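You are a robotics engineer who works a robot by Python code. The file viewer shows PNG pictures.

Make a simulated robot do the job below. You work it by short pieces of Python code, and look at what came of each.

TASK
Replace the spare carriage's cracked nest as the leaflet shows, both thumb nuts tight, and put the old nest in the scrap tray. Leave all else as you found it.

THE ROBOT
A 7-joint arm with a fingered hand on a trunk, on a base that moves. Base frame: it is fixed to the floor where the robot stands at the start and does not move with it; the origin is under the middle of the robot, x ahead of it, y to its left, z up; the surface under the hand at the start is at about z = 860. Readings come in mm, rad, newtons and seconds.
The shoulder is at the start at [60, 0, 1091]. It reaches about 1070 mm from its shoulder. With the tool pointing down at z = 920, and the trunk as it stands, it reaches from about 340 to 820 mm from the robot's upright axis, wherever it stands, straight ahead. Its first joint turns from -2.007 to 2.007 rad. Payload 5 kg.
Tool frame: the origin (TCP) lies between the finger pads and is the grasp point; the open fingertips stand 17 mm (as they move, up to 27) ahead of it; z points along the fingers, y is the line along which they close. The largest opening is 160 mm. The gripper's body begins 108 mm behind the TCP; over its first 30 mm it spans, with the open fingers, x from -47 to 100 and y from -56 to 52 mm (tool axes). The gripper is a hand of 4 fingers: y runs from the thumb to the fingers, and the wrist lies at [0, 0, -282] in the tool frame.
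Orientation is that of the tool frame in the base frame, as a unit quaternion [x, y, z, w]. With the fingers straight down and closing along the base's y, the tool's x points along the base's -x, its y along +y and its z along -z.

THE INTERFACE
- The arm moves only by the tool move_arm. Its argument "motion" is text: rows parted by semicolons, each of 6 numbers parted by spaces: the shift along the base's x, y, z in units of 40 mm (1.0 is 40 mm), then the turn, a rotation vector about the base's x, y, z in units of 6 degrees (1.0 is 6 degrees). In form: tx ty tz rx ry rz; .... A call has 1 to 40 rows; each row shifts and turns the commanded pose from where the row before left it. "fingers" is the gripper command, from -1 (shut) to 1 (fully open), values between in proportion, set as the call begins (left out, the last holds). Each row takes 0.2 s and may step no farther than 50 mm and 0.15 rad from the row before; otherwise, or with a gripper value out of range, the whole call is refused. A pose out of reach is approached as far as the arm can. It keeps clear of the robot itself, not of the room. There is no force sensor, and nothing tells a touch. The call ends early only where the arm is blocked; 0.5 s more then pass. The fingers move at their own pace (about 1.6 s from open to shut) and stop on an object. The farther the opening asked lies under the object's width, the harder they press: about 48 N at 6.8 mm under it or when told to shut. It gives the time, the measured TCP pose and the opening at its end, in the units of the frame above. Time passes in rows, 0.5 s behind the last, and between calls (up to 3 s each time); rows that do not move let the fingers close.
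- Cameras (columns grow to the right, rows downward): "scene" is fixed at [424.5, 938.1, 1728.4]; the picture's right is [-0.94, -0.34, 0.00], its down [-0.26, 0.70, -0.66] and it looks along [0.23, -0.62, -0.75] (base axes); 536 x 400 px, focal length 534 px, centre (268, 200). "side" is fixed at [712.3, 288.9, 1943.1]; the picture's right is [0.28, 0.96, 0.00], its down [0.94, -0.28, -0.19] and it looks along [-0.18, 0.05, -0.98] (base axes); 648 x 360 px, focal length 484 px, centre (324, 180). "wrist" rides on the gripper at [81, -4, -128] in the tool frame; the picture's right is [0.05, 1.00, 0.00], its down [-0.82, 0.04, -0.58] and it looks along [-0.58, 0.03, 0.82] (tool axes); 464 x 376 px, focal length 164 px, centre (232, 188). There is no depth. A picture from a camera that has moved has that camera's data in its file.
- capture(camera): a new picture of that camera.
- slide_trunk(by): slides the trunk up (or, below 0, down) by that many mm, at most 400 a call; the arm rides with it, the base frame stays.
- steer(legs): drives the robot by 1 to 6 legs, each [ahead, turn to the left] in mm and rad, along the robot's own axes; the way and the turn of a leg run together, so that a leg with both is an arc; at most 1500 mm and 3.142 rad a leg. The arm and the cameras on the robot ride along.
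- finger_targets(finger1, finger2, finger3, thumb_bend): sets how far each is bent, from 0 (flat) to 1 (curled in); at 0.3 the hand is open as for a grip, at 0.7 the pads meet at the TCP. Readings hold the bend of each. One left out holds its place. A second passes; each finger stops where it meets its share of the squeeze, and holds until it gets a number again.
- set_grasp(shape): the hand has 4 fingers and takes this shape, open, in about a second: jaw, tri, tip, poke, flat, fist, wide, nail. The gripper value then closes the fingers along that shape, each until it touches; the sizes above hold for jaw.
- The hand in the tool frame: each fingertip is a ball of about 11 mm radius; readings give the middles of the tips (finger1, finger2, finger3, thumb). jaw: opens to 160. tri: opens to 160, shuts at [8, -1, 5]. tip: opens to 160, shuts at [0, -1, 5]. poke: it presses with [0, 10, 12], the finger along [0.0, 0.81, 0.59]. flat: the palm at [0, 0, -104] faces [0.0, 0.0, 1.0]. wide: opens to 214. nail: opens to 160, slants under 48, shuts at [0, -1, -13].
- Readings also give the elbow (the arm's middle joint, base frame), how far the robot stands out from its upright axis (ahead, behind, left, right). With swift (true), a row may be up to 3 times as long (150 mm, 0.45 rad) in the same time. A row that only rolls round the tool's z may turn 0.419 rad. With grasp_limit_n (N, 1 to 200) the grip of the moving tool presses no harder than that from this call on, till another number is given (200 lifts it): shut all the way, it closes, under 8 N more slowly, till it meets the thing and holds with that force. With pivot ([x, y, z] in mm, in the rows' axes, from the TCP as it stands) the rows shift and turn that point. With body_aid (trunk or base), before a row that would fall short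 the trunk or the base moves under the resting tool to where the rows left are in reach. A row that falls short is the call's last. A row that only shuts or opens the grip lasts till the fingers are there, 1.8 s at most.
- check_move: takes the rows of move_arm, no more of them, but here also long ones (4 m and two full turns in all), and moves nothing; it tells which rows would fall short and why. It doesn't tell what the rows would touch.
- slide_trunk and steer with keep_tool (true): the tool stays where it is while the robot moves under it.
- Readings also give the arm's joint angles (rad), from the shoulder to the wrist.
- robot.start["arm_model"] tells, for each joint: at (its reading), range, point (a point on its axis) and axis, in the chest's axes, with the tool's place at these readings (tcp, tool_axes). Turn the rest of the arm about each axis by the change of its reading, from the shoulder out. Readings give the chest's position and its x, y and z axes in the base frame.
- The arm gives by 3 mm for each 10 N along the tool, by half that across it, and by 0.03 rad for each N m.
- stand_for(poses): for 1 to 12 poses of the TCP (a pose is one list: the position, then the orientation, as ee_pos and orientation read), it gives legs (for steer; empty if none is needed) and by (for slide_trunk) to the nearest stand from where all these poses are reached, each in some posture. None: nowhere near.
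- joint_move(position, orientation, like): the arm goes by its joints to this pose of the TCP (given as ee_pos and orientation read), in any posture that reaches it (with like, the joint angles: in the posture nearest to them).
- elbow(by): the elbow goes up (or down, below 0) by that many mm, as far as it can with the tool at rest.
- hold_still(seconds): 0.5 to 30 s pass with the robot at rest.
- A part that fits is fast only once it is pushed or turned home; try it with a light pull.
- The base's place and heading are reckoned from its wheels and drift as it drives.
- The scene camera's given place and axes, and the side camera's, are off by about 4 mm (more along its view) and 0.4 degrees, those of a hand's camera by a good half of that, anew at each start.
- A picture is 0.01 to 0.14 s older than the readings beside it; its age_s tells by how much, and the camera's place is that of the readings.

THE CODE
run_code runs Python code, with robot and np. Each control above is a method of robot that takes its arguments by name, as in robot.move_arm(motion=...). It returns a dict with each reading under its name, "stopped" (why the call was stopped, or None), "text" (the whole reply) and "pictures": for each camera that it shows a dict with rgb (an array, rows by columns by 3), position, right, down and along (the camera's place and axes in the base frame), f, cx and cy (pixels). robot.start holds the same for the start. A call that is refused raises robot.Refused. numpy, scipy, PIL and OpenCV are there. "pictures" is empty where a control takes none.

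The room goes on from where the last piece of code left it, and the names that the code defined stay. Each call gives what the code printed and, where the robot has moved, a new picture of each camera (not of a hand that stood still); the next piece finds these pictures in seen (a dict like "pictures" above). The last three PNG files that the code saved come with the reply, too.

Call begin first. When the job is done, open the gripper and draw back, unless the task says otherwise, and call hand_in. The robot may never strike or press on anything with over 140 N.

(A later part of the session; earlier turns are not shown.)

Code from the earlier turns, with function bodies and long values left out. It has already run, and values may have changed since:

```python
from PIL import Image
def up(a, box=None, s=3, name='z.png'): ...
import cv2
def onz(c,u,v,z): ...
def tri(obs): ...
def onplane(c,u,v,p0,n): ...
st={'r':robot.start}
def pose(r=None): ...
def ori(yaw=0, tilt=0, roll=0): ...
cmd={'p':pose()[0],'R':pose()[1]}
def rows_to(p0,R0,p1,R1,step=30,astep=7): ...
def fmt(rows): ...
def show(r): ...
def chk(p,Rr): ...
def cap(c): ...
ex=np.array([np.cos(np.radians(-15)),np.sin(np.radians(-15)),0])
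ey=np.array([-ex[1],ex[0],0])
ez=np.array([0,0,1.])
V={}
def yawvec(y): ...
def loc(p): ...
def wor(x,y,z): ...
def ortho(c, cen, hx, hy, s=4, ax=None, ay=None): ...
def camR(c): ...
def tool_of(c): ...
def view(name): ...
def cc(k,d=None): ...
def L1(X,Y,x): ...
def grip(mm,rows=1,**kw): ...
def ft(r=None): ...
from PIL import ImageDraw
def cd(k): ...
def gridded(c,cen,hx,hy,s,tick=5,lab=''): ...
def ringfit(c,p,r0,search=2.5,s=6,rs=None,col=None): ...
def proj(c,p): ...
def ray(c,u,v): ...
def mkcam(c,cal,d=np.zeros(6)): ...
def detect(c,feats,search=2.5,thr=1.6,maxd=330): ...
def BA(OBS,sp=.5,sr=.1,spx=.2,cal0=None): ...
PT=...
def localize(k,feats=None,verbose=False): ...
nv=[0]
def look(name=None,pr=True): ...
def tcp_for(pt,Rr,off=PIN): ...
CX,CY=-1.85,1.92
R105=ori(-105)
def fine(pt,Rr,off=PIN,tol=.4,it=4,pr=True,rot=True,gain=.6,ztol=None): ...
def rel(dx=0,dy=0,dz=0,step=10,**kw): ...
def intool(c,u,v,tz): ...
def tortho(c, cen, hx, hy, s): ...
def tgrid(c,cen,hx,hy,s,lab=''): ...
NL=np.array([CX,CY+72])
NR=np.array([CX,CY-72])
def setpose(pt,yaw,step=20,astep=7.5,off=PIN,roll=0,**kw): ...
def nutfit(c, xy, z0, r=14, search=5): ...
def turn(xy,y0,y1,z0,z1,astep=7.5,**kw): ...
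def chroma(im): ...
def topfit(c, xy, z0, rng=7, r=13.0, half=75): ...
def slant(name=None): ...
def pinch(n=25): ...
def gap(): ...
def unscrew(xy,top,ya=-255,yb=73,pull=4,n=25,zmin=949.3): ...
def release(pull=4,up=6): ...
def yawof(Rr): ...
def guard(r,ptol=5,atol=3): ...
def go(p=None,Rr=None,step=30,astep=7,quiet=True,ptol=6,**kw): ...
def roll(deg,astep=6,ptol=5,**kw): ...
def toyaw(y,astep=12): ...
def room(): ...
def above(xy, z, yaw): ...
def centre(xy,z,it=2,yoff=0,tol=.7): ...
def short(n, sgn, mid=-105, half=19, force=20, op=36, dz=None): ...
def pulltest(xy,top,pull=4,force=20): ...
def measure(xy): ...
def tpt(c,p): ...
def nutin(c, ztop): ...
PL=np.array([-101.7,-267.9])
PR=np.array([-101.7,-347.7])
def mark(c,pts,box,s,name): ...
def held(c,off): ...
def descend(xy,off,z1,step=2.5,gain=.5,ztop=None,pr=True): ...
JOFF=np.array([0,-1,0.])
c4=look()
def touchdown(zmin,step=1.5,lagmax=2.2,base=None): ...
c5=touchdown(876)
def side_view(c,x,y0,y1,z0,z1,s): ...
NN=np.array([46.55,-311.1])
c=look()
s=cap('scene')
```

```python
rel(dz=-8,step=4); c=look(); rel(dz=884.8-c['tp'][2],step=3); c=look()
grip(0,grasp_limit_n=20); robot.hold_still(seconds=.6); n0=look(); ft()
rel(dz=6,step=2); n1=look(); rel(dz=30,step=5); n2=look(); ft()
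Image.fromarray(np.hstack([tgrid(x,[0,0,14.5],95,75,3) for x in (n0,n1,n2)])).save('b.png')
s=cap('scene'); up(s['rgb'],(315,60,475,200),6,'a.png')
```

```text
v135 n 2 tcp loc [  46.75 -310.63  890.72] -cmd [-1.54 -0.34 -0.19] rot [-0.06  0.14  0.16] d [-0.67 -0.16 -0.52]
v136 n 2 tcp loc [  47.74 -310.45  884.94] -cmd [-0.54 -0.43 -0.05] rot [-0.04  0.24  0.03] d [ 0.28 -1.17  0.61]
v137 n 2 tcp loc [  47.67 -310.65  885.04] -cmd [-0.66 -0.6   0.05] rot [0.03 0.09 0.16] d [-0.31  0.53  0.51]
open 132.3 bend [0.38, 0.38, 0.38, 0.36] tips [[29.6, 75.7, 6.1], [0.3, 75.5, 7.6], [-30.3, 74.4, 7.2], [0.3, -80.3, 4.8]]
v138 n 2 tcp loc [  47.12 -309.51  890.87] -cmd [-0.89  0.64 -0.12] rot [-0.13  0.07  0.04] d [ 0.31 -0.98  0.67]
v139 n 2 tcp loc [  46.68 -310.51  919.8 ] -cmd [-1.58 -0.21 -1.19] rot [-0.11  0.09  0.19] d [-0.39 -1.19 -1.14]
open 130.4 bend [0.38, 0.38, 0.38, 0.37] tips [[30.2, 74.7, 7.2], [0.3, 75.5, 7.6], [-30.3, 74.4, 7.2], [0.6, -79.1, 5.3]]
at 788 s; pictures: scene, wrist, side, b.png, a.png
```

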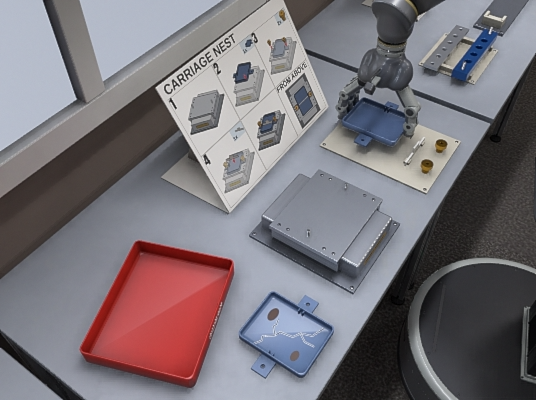

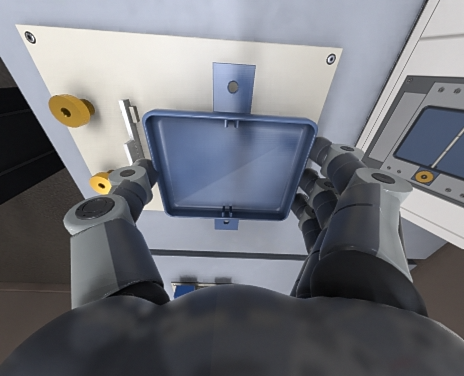

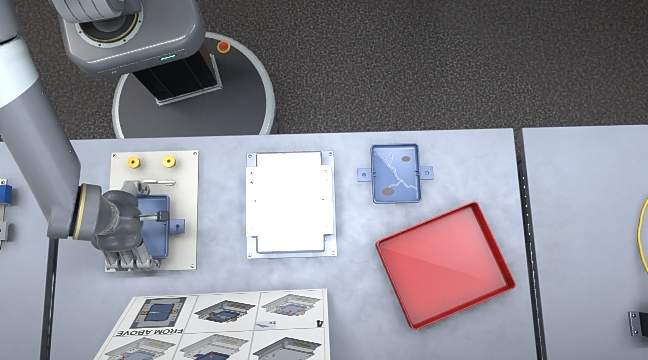

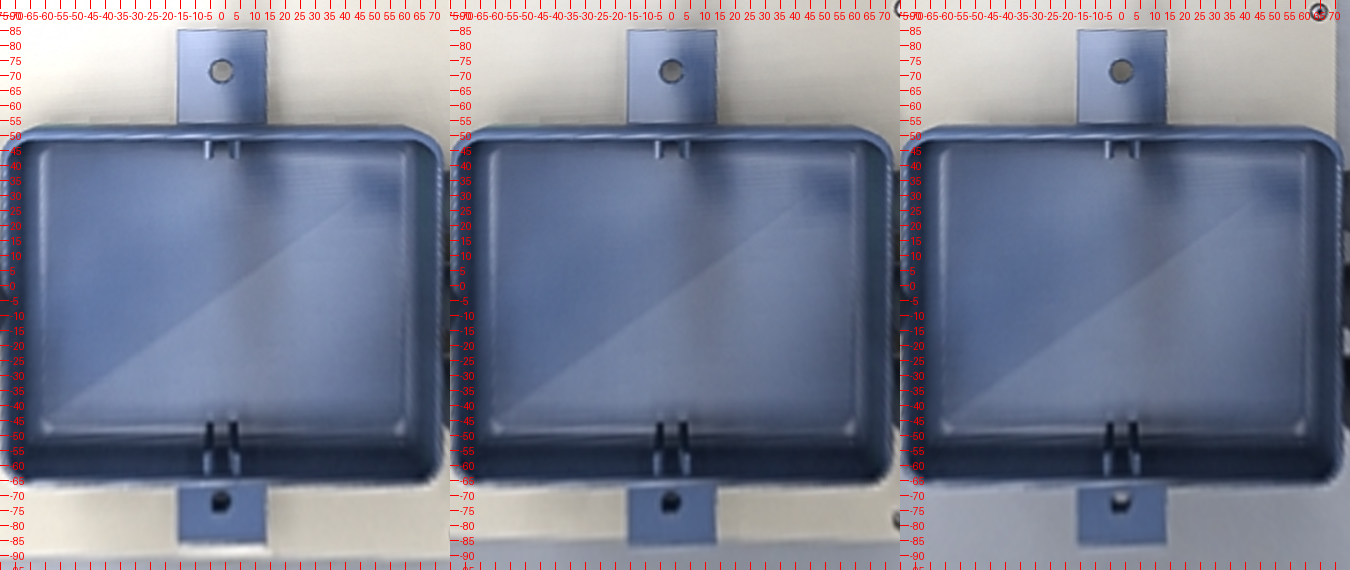

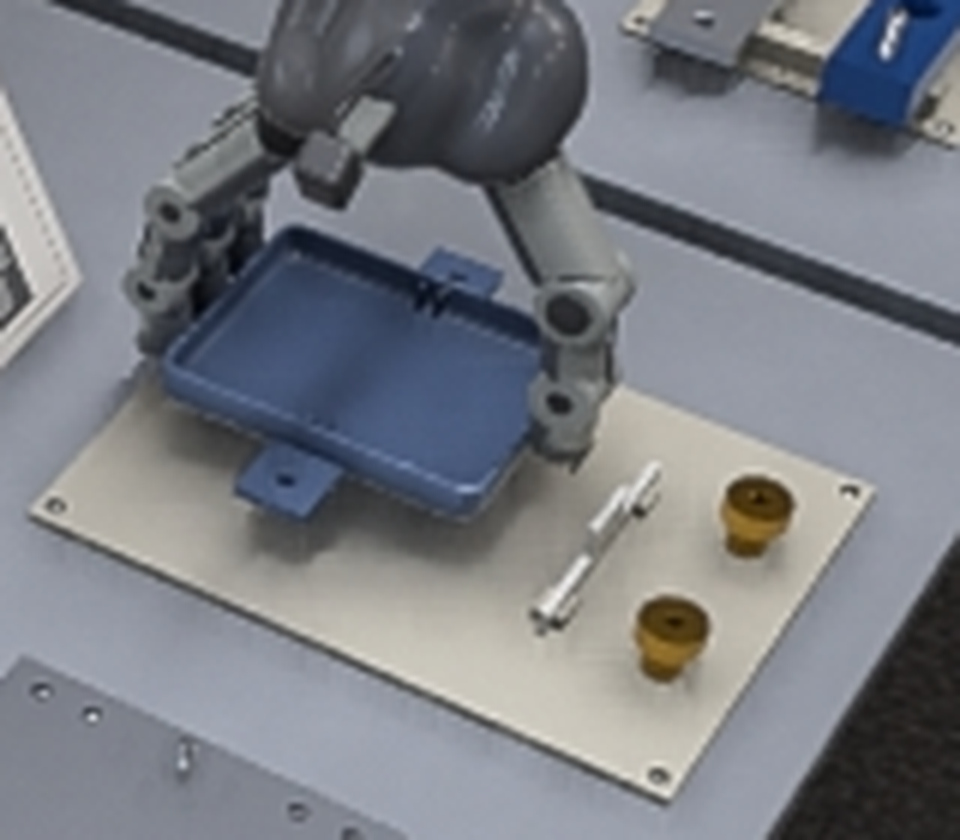

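```python
def holes(c,z=15.3):
    out=[]
    for x in (71.4,-72.6):
        q,sc=ringfit(c,held(c,[x,-1.2,z]),4,1.5,rs=[(4.1,0)]); out.append(tpt(c,q))
    return np.array(out)
print(holes(n0),holes(n2))
rel(dz=65,step=8); go(wor(CX+1,CY,985),None,step=12); n3=look(); print(holes(n3))
HOFF=np.array([-.6,-1.25,20.])
rel(dz=-18,step=6); c=fine(wor(CX,CY,945),R105,HOFF,it=4,ztol=1.5,tol=.35)
def earview(c):
    return np.hstack([tgrid(c,[71.4,0,15.3],18,18,14),tgrid(c,[-72.6,0,15.3],18,18,14)])
Image.fromarray(np.vstack([earview(n3),earview(c)])).save('b.png')
for nm,xy in (('L',NL),('R',NR)): print(nm,'stud top in tool',tpt(c,wor(*xy,940.2)))
```

```text
[[ 71.1   -1.17  15.3 ]
 [-73.03  -1.3   15.3 ]] [[ 71.13  -1.17  15.3 ]
 [-73.4   -1.57  15.3 ]]
v140 n 4 tcp loc [ -1.66   0.42 985.52] -cmd [-1.17 -1.24  0.52] rot [-0.07  0.29  0.2 ] d [ 0.42 -1.81  0.15]
[[ 71.03  -1.53  15.3 ]
 [-73.17  -1.    15.3 ]]
  v141 err(ex,ey,z) [ 1.66  1.77 -2.46] rot [ 0.11 -0.21 -0.16]
  v142 err(ex,ey,z) [ 0.95  1.02 -1.5 ] rot [ 0.15 -0.19 -0.2 ]
  v143 err(ex,ey,z) [ 0.04  0.29 -0.61] rot [ 0.04 -0.28 -0.17]
L stud top in tool [71.7  -0.97 25.27]
R stud top in tool [-72.3   -1.4   25.55]
at 798 s; pictures: scene, wrist, side, b.png
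```

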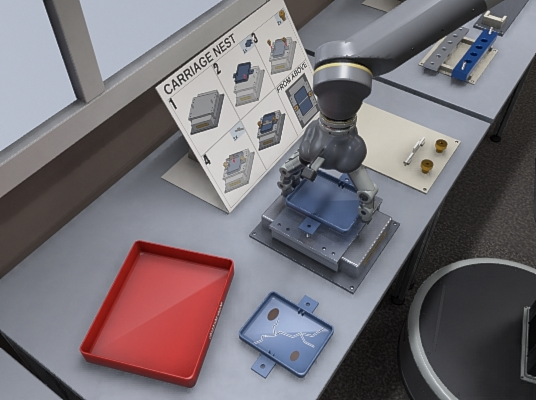

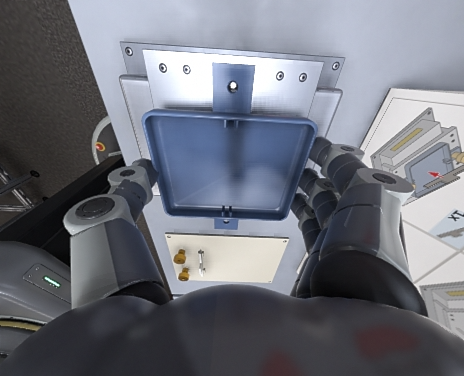

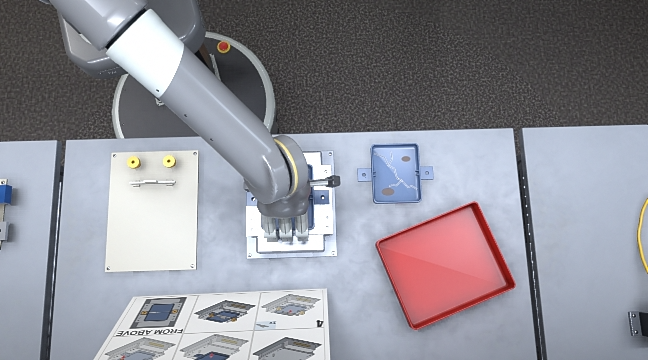

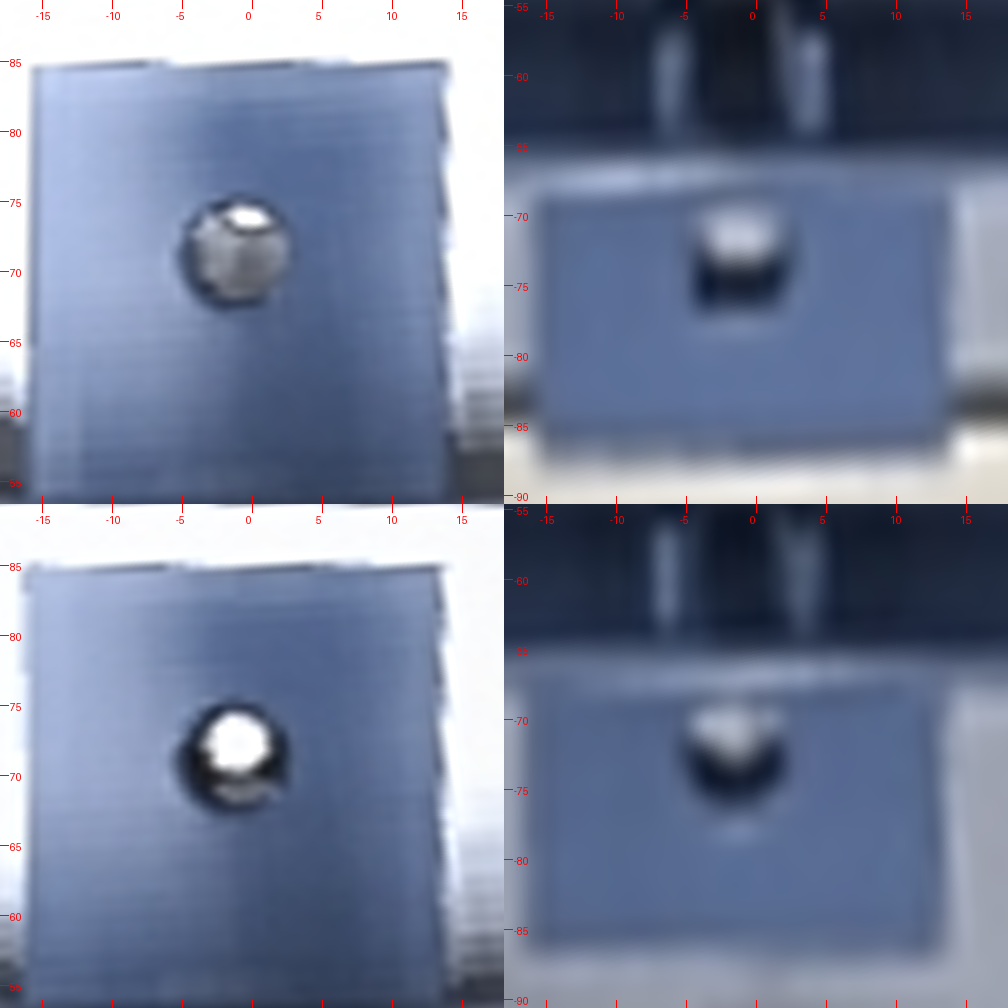

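```python
HOFF=np.array([-.85,-1.3,20.])
cs=descend(np.array([CX,CY]),HOFF,934,step=2.5)
Image.fromarray(np.vstack([np.hstack([tgrid(c,[71.4,0,15.3],14,14,9) for c in cs[-5:]]),np.hstack([tgrid(c,[-74.6,0,15.3],14,14,9) for c in cs[-5:]])])).save('b.png')
```

```text
z 945.6 (cmd 944.6) err [0.09 0.54] 
  z 942.9 (cmd 942.1) err [-0.19 -0.06] 
  z 940.3 (cmd 939.6) err [-0.06 -0.13] 
  z 938.2 (cmd 937.1) err [-0.64  0.43] 
  z 935.0 (cmd 934.6) err [ 0.42 -0.05] 
  z 933.9 (cmd 933.6) err [ 0.04 -0.63]
at 801 s; pictures: scene, wrist, side, b.png
```

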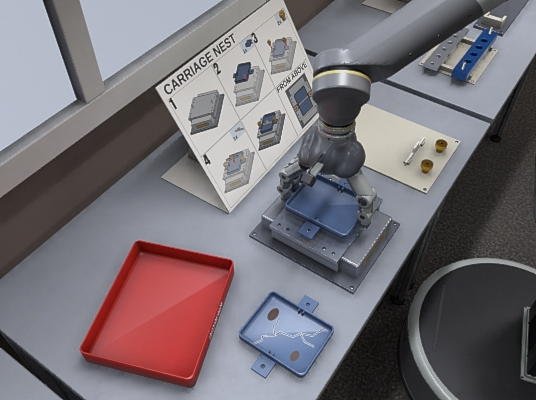

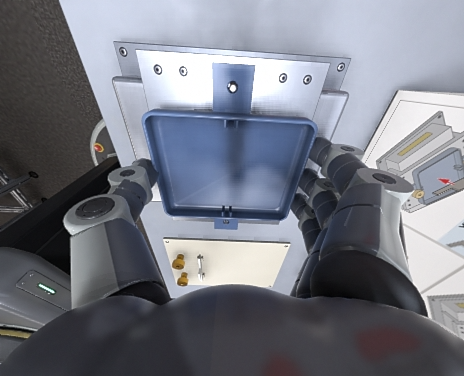

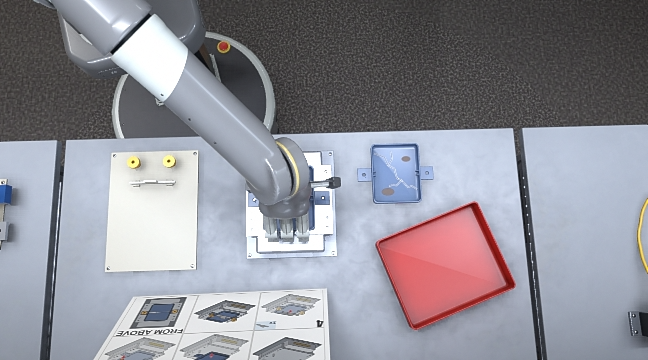

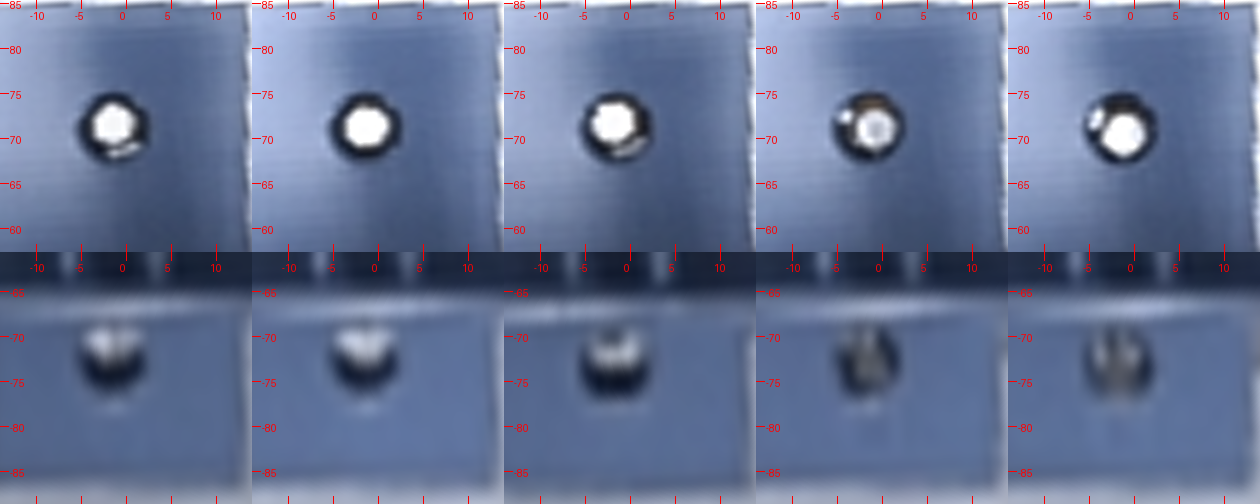

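```python
cs=descend(np.array([CX,CY]),HOFF,920.8,step=2.5,gain=.4)
Image.fromarray(np.vstack([np.hstack([tgrid(c,[71.4,0,15.3],14,14,9) for c in cs[-5:]]),np.hstack([tgrid(c,[-78.6,0,15.3],14,14,9) for c in cs[-5:]])])).save('b.png')
grip(150); rel(dz=30,step=6); c=look(); rel(dz=45,step=15)
r=robot.set_grasp(shape='tip'); st['r']=r; grip(36)
toyaw(-15); c=slant(); up(c['rgb'],(120,0,350,170),6,'a.png')
Image.fromarray(np.hstack([gridded(cd(k),wor(CX,CY,925.5),75,95,3.6) for k in ('v84',c['name'])])).save('c.png')
go(wor(-20,-100,1010),ori(-15))
```

```text
z 933.9 (cmd 933.6) err [ 0.03 -0.63] 
  z 931.0 (cmd 931.1) err [0.22 0.44] 
  z 929.1 (cmd 928.6) err [0.22 0.15] 
  z 926.4 (cmd 926.1) err [-0.3  0.7] 
  z 924.1 (cmd 923.6) err [-0.08 -0.16] 
  z 921.9 (cmd 921.1) err [-0.01  0.06] 
  z 921.0 (cmd 920.0) err [0.42 0.38] 
v157 n 7 tcp loc [ -0.77   3.49 970.69] -cmd [-1.45 -0.34  0.68] rot [-0.05  0.21  0.18] d [-0.34 -0.31  1.23]
v158 n 7 tcp loc [   8.86   -1.89 1012.38] -cmd [-1.59 -1.53  0.38] rot [-0.02  0.14 -0.09] d [-0.96 -0.35  0.05]
at 818 s; pictures: scene, wrist, side, b.png, a.png, c.png
```

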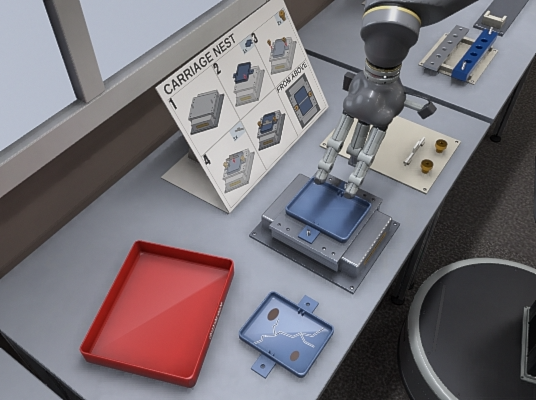

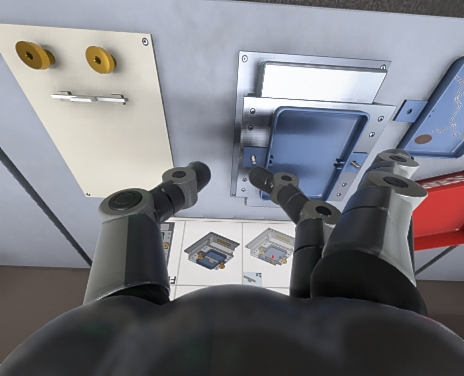

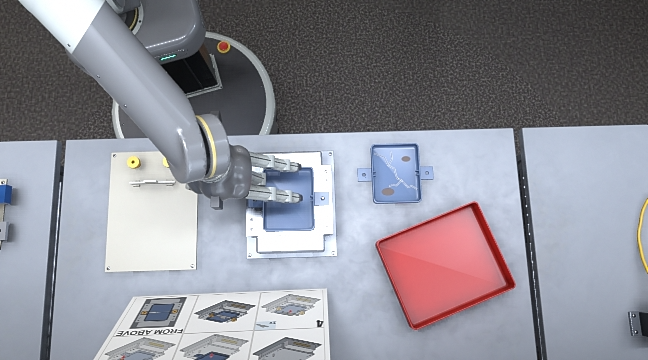

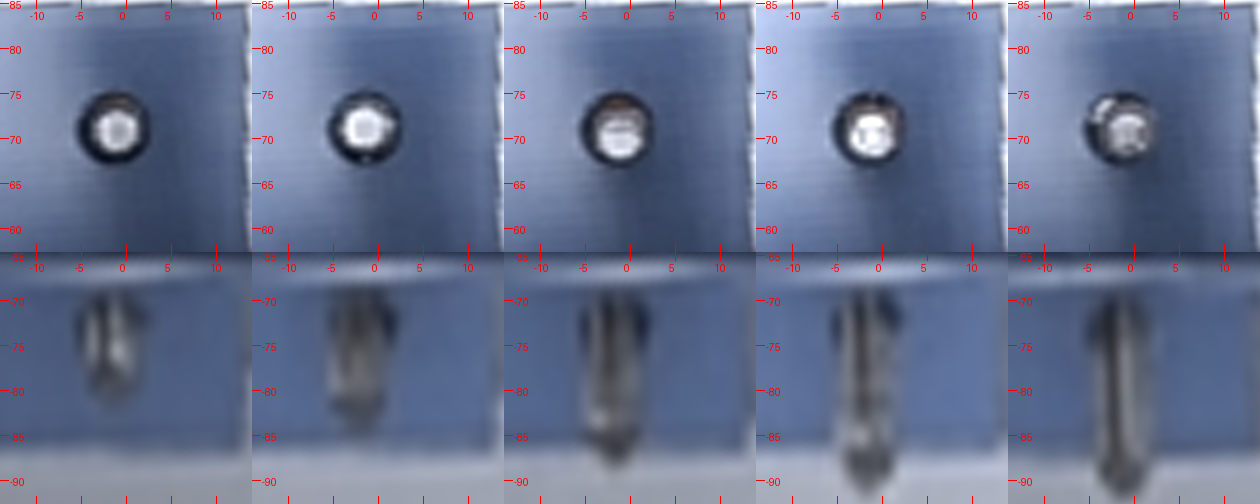

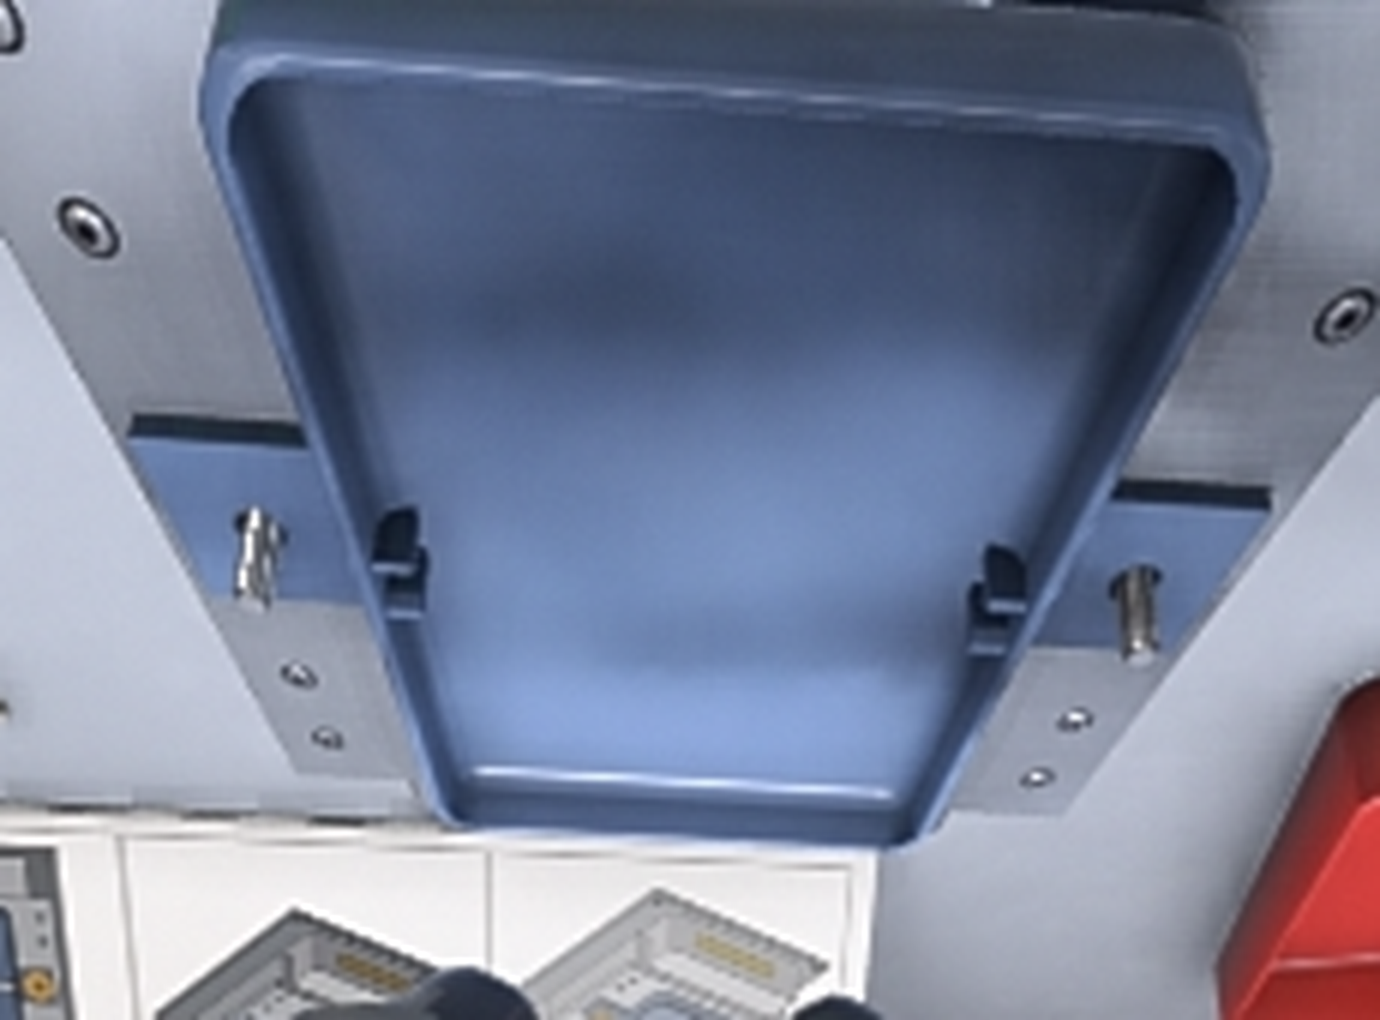

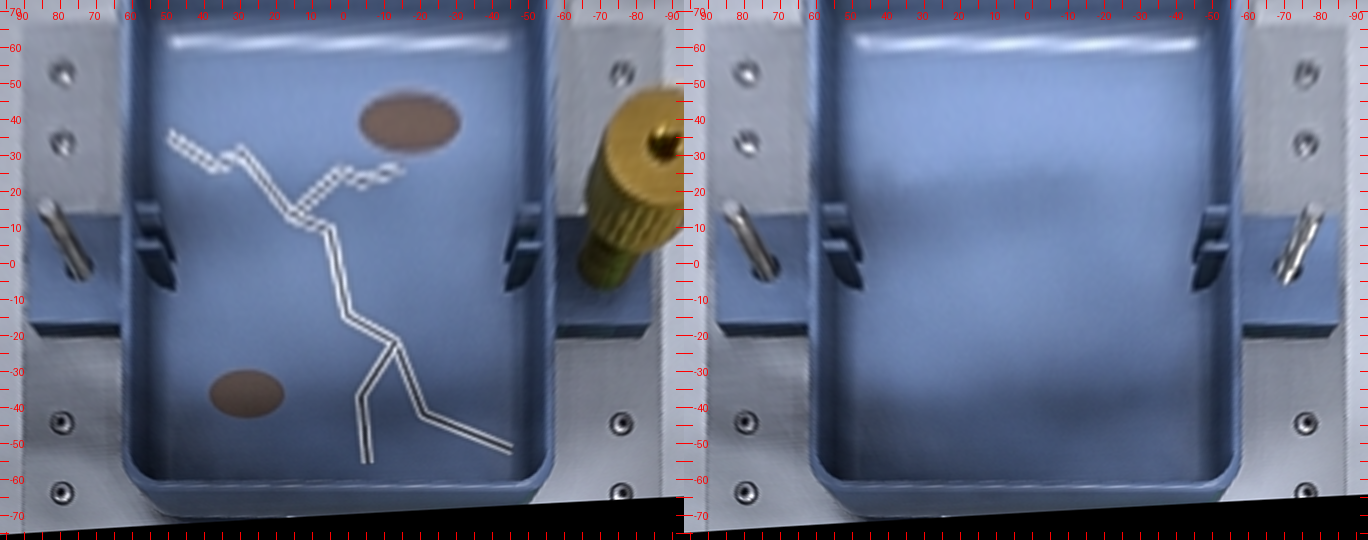

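```python
def nutxy(c,xy,z):
    q,sc=ringfit(c,wor(*xy,z),13,2.5,rs=[(13,-1)],col=[1,0,-1]); return loc(q)[:2],sc
for k in ('v108','v131','v139'):
    print(k,nutxy(cd(k),PL,890.2),nutxy(cd(k),PR,890.2))
toyaw(-60); go(wor(*PL,990),None,step=25); go(wor(*PL,915),None,step=15); c=look(); print(nutxy(c,PL,890.2),nutfit(c,PL,890.2))
mark(c,[(wor(*PL,890.2),'red')],(180,110,290,210),9,'a.png')
```

```text
v108 (array([-100.73, -267.57]), np.float64(2.781788502506661)) (array([-101.4 , -346.93]), np.float64(2.2444797139858443))
v131 (array([-100.57, -266.63]), np.float64(1.776640277902353)) (array([-102.43, -345.67]), np.float64(1.4897904300179825))
v139 (array([-100.87, -267.4 ]), np.float64(1.7978565529604171)) (array([-102.27, -346.7 ]), np.float64(1.9580516503349823))
v159 n 1 tcp loc [-103.79 -270.1   916.97] -cmd [-2.59 -1.58  1.97] rot [-0.31  0.09  0.01] d [ 0.86 -1.38  0.18]
(array([-102.07, -267.47]), np.float64(1.9202486139202144)) (np.float64(889.7021787639151), array(0.35), np.float64(2.4606548432933764))
at 822 s; pictures: scene, wrist, side, a.png
```

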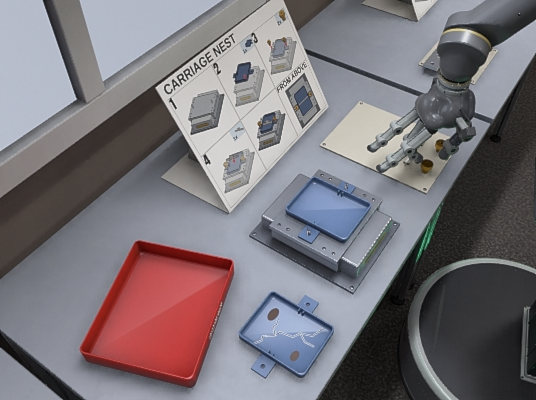

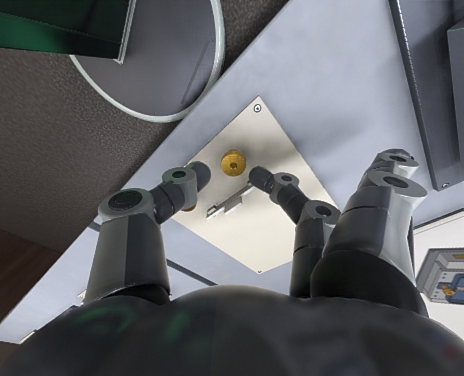

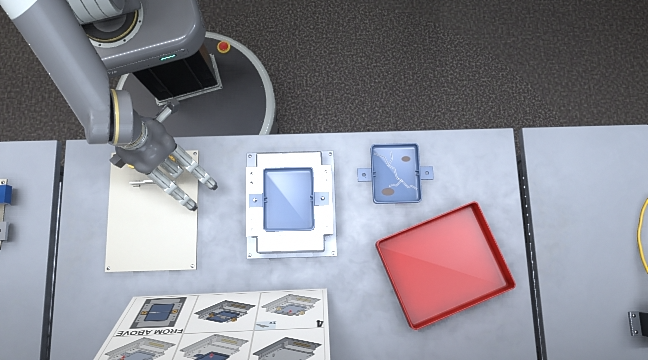

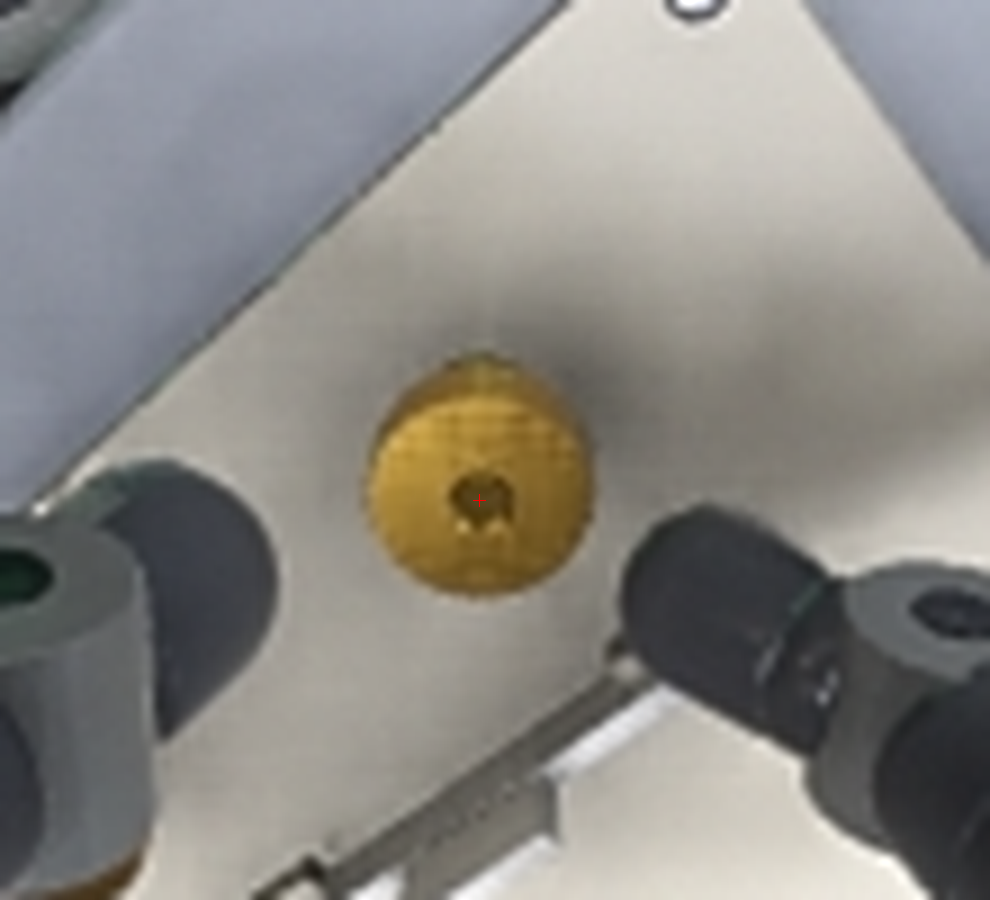

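```python
GO=np.array([0,-.5,5.]); RP=ori(-60,0,-2); q=np.array([-101.4,-267.5])
go(cmd['p']+ex*2+ey*1.8-ez*12,RP,step=6); c=fine(wor(*q,897),RP,GO,it=2,rot=False,ztol=2)
rel(dz=-13.5,step=4); c=fine(wor(*q,883.5),RP,GO,it=2,rot=False,ztol=.9,tol=.6)
o=pinch(20); c0=look(); ft()
rel(dz=10,step=2); c1=look(); rel(dz=30,step=5); r=robot.finger_targets(finger1=0,finger3=0); st['r']=r; c2=look(); ft()
print('top, bottom at grip',tpt(c0,wor(*q,890.2)),tpt(c0,wor(*q,865)))
zt=tpt(c0,wor(*q,890.2))[2]
Image.fromarray(np.hstack([tgrid(x,[4,0,zt],26,22,9) for x in (c0,c1,c2)])).save('b.png')
```

```text
v160 err(ex,ey,z) [-0.47  0.99 -2.67] rot [ 0.16 -0.39  0.01]
  v161 err(ex,ey,z) [-0.55  1.01 -0.61] rot [ 0.26 -0.37 -0.02]
  v162 err(ex,ey,z) [ 0.15  0.15 -1.34] rot [ 0.2  -0.33 -0.05]
  v163 err(ex,ey,z) [-0.3  -0.66  0.7 ] rot [ 0.27 -0.3  -0.05]
  v164 err(ex,ey,z) [ 0.76 -0.28  1.1 ] rot [ 0.19 -0.26 -0.11]
  v165 err(ex,ey,z) [ 0.54  0.57 -1.38] rot [ 0.2  -0.32 -0.08]
v166 n 1 tcp loc [-101.67 -267.83  889.49] -cmd [-2.19 -1.86  0.87] rot [-0.21  0.35  0.05] d [-0.14 -1.82  0.02]
open 131.5 bend [0.05, 0.65, 0.01, 0.65] tips [[30.9, 120.7, -11.1], [-0.6, 20.9, 5.6], [-29.0, 125.9, -16.2], [-0.4, -22.0, 3.0]]
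v167 n 1 tcp loc [-101.57 -266.31  900.99] -cmd [-1.71 -0.42  2.38] rot [-0.17  0.25  0.07] d [ 1.1  -0.26  0.18]
v168 n 1 tcp loc [-100.93 -266.57  930.48] -cmd [-1.16 -0.84  1.87] rot [-0.2   0.44  0.09] d [ 0.36 -1.66  0.11]
open 136.9 bend [0.0, 0.65, 0.0, 0.65] tips [[30.5, 125.6, -16.1], [-0.6, 20.9, 5.6], [-29.0, 125.9, -16.2], [-0.4, -22.0, 3.0]]
top, bottom at grip [ 0.04  0.44 -0.7 ] [ 0.04 -0.26 24.49]
at 833 s; pictures: scene, wrist, side, b.png
```

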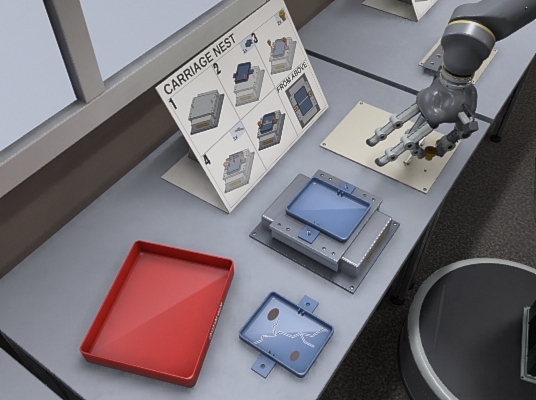

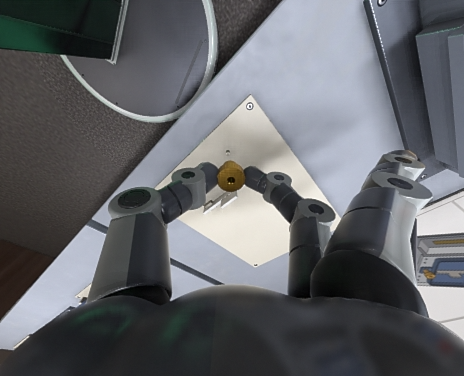

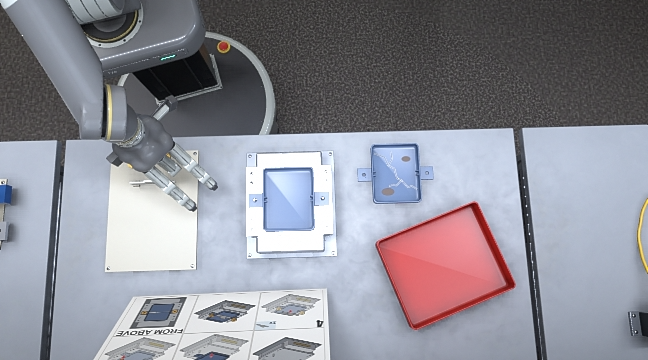

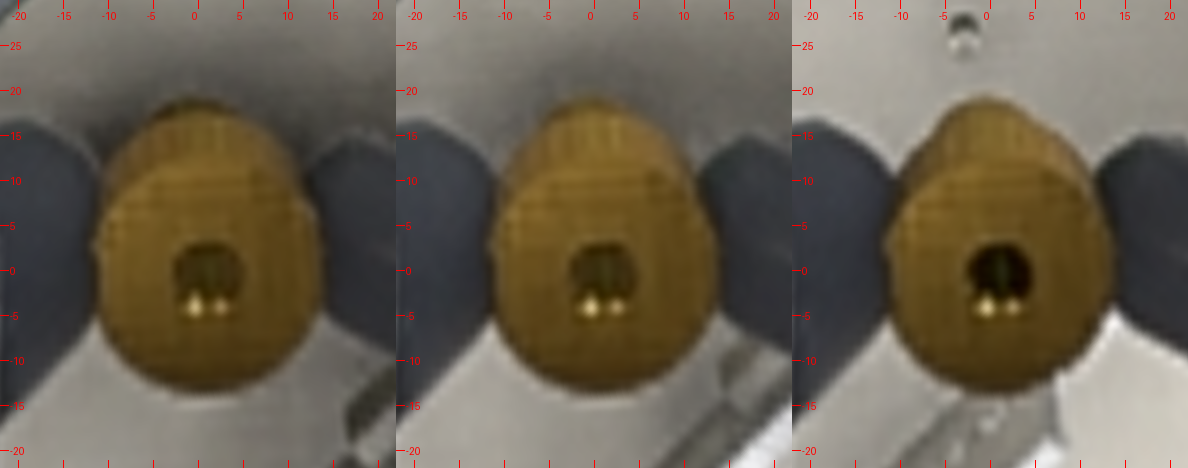

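```python
NOFF=np.array([.1,0,23.5]); RS=ori(-105,0,-2.3)
rel(dz=1003-cmd['p'][2],step=8); go(None,RS,astep=4)
go(tcp_for(wor(*NL,978),RS,NOFF),None,step=10); c3=look()
rel(dz=-20,step=6); c=fine(wor(*NL,958),RS,NOFF,it=3,rot=False,ztol=2)
mark(c,[(wor(*NL,940.2),'red'),(wor(*NL,925.5),'blue'),(held(c,NOFF),'lime')],(180,120,290,210),10,'a.png')
Image.fromarray(np.hstack([tgrid(x,[4,0,zt],26,22,9) for x in (c2,c3,c)])).save('b.png')
```

```text
v169 n 4 tcp loc [  -6.39   72.27 1003.86] -cmd [-3.88 -0.56  2.38] rot [-0.06  0.33  0.43] d [ 0.16  0.39 -0.16]
  v170 err(ex,ey,z) [ 3.27  2.05 -2.13] rot [ 0.13 -0.41 -0.34]
  v171 err(ex,ey,z) [ 1.92 -0.24 -0.55] rot [ 0.09 -0.5  -0.43]
  v172 err(ex,ey,z) [-0.06  1.03 -0.46] rot [ 0.06 -0.38 -0.32]
  v173 err(ex,ey,z) [ 0.12  0.98 -0.37] rot [ 0.04 -0.35 -0.36]
at 848 s; pictures: scene, wrist, side, a.png, b.png
```

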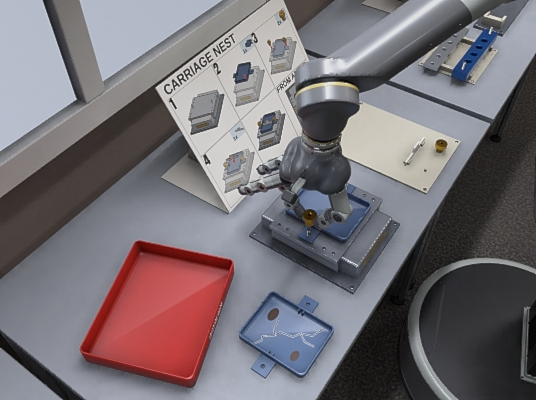

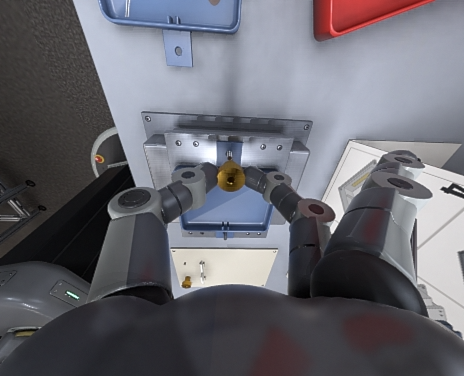

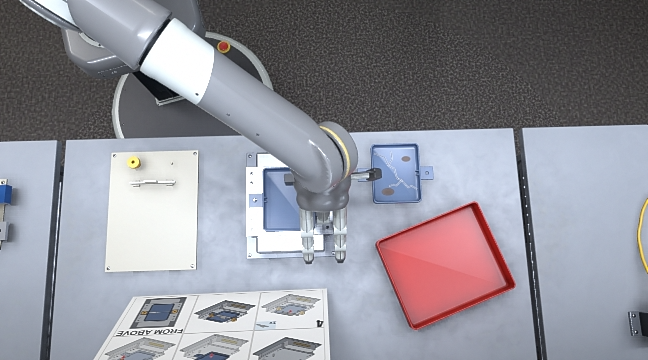

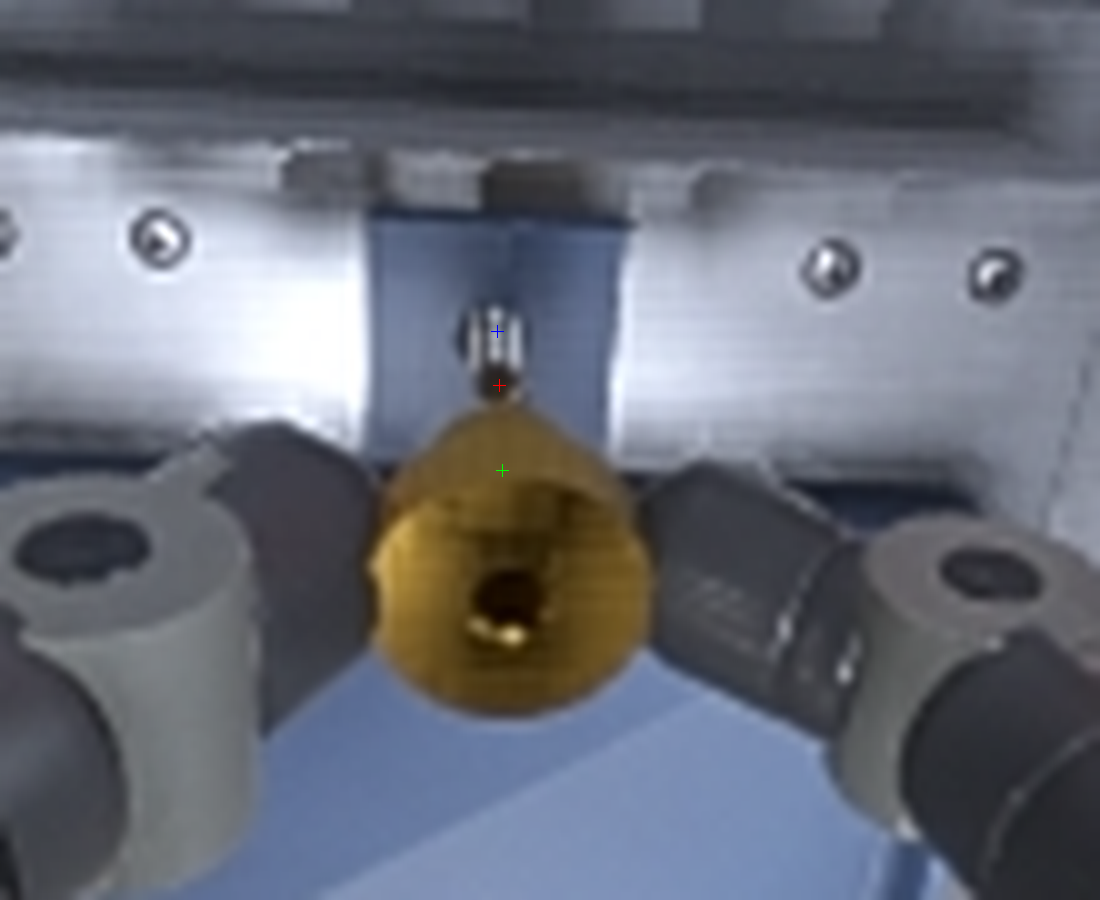

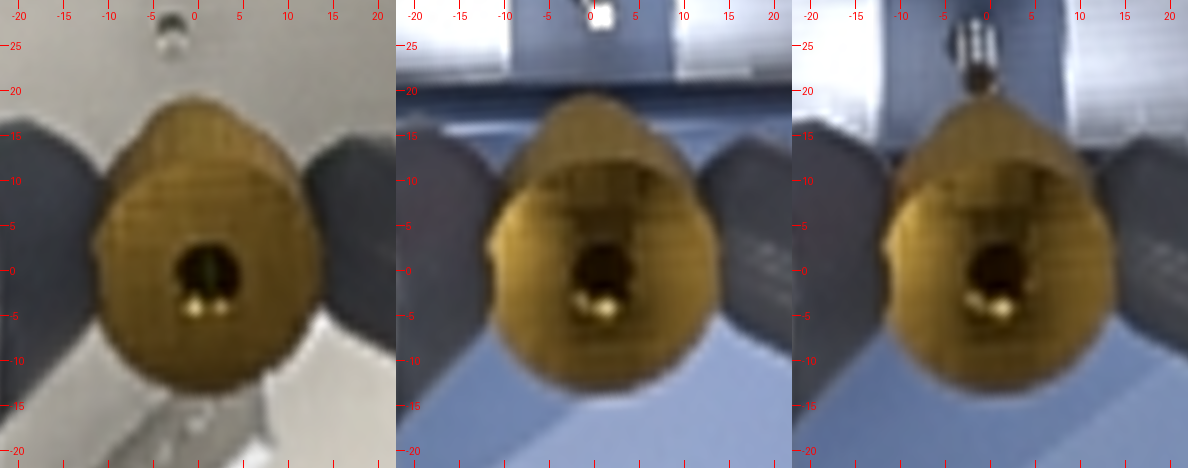

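```python
rel(dz=-13,step=4); c=fine(wor(*NL,944.5),RS,NOFF,it=3,rot=False,ztol=1.5,tol=.35)
cs=descend(NL,NOFF,929.6,step=2,gain=.4)
Image.fromarray(np.hstack([tgrid(x,[4,0,zt],26,18,5) for x in cs[-8:]])).save('b.png')
s=cap('scene'); up(s['rgb'],(270,160,390,260),8,'a.png')
```

```text
v174 err(ex,ey,z) [ 0.21  1.31 -0.69] rot [ 0.01 -0.44 -0.41]
time_s: 849.6
ee_pos: [562.3, 331.0, 968.7]
orientation: [0.792, 0.611, 0.01, 0.014]
opening: 137.0
shape: fingers
bend: [0.0, 0.65, 0.0, 0.65]
fingertips: [[30.5, 125.6, -16.1], [-0.6, 20.9, 5.6], [-29.0, 125.9, -16.2], [-0.4, -22.0, 3.0]]
joint angles: [-0.3, 0.571, 0.412, 1.529, -0.634, 1.269, 0.688]
elbow: [287.2, 85.2, 1394.4]
joints allow a turn about the tool's z of: [4.189, -3.84]
trunk travel left (down, up): [-700.0, 290.0]
robot x, y, heading: [3.7, -1.9, 0.001]
stands out: [710.0, 302.0, 439.0, 345.0]
chest position: [1.5, -0.2, 1089.7]
chest axes: [[1.0, 0.0, -0.0001], [0.0, 1.0, -0.0002], [0.0001, 0.0002, 1.0]]
Traceback (most recent call last):
  File "code64", line 2, in <module>
    rel(dz=-13,step=4); c=fine(wor(*NL,944.5),RS,NOFF,it=3,rot=False,ztol=1.5,tol=.35)
                          ~~~~^^^^^^^^^^^^^^^^^^^^^^^^^^^^^^^^^^^^^^^^^^^^^^^^^^^^^^^^
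  File "code19", line 10, in fine
    go(cmd['p']+e*gain+cmd['R'].apply(off)-Rn.apply(off),Rn,quiet=True)
    ~~^^^^^^^^^^^^^^^^^^^^^^^^^^^^^^^^^^^^^^^^^^^^^^^^^^^^^^^^^^^^^^^^^
  File "code34", line 13, in go
    r=_go(p,Rr,step,astep,quiet,**kw); guard(r,ptol); return r
                                       ~~~~~^^^^^^^^
  File "code34", line 7, in guard
    print(r['text']); raise RuntimeError('off by %s mm, %.1f deg'%(e,a))
                      ^^^^^^^^^^^^^^^^^^^^^^^^^^^^^^^^^^^^^^^^^^^^^^^^^^
RuntimeError: off by [-5.45 -1.6   2.52] mm, 0.4 deg
at 850 s; pictures: scene, wrist, side
```

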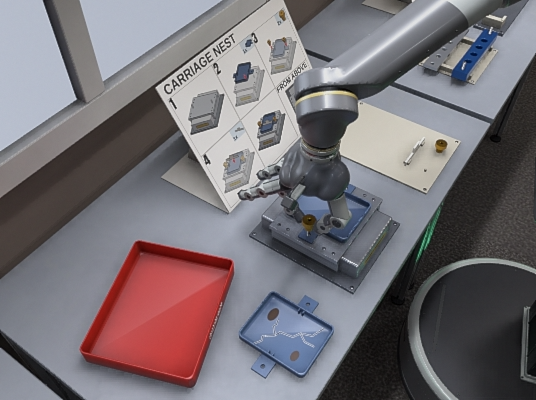

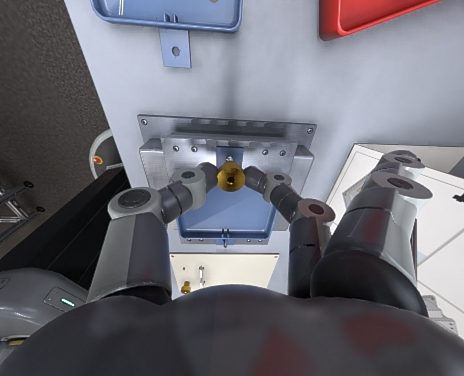

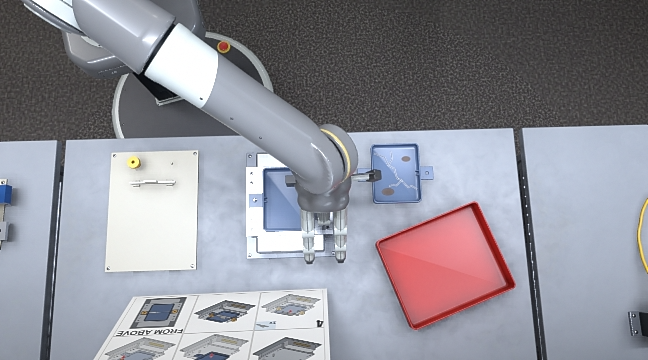

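```python
def rebase(n=4):
    ks=['v%d'%i for i in range(nv[0]-n+1,nv[0]+1)]; d=np.mean([cd(k)['tp']-V[k]['cp'] for k in ks],0); cmd['p']=cmd['p']+d
    for k in ks: V[k]['cp']=V[k]['cp']+d
    print('rebased by',d)
c=look(); rebase(6)
c=fine(wor(*NL,944.5),RS,NOFF,it=3,rot=False,ztol=1.5,tol=.4)
cs=descend(NL,NOFF,929.6,step=2,gain=.4)
Image.fromarray(np.hstack([tgrid(x,[4,0,zt],26,18,5) for x in cs[-8:]])).save('b.png')
s=cap('scene'); up(s['rgb'],(270,160,390,260),8,'a.png')
```

```text
v175 n 5 tcp loc [ -2.97  73.91 968.03] -cmd [-3.89 -1.44  1.85] rot [0.02 0.3  0.42] d [ 1.02 -0.04  0.51]
rebased by [-3.66 -1.25  2.04]
  v176 err(ex,ey,z) [ 0.29 -0.07 -0.04] rot [-0.02 -0.3  -0.42]
  z 944.5 (cmd 944.7) err [ 0.29 -0.08] 
  z 942.5 (cmd 942.7) err [ 0.01 -0.27] 
  z 941.3 (cmd 940.7) err [-0.1  -0.64] 
  z 938.4 (cmd 938.7) err [-0.25  0.13] 
  z 937.3 (cmd 936.7) err [-0.28 -0.22] 
  z 934.6 (cmd 934.7) err [0.45 0.26] 
  z 932.5 (cmd 932.7) err [ 0.44 -0.03] 
  z 929.9 (cmd 930.7) err [ 0.01 -0.04]
at 854 s; pictures: scene, wrist, side, b.png, a.png
```

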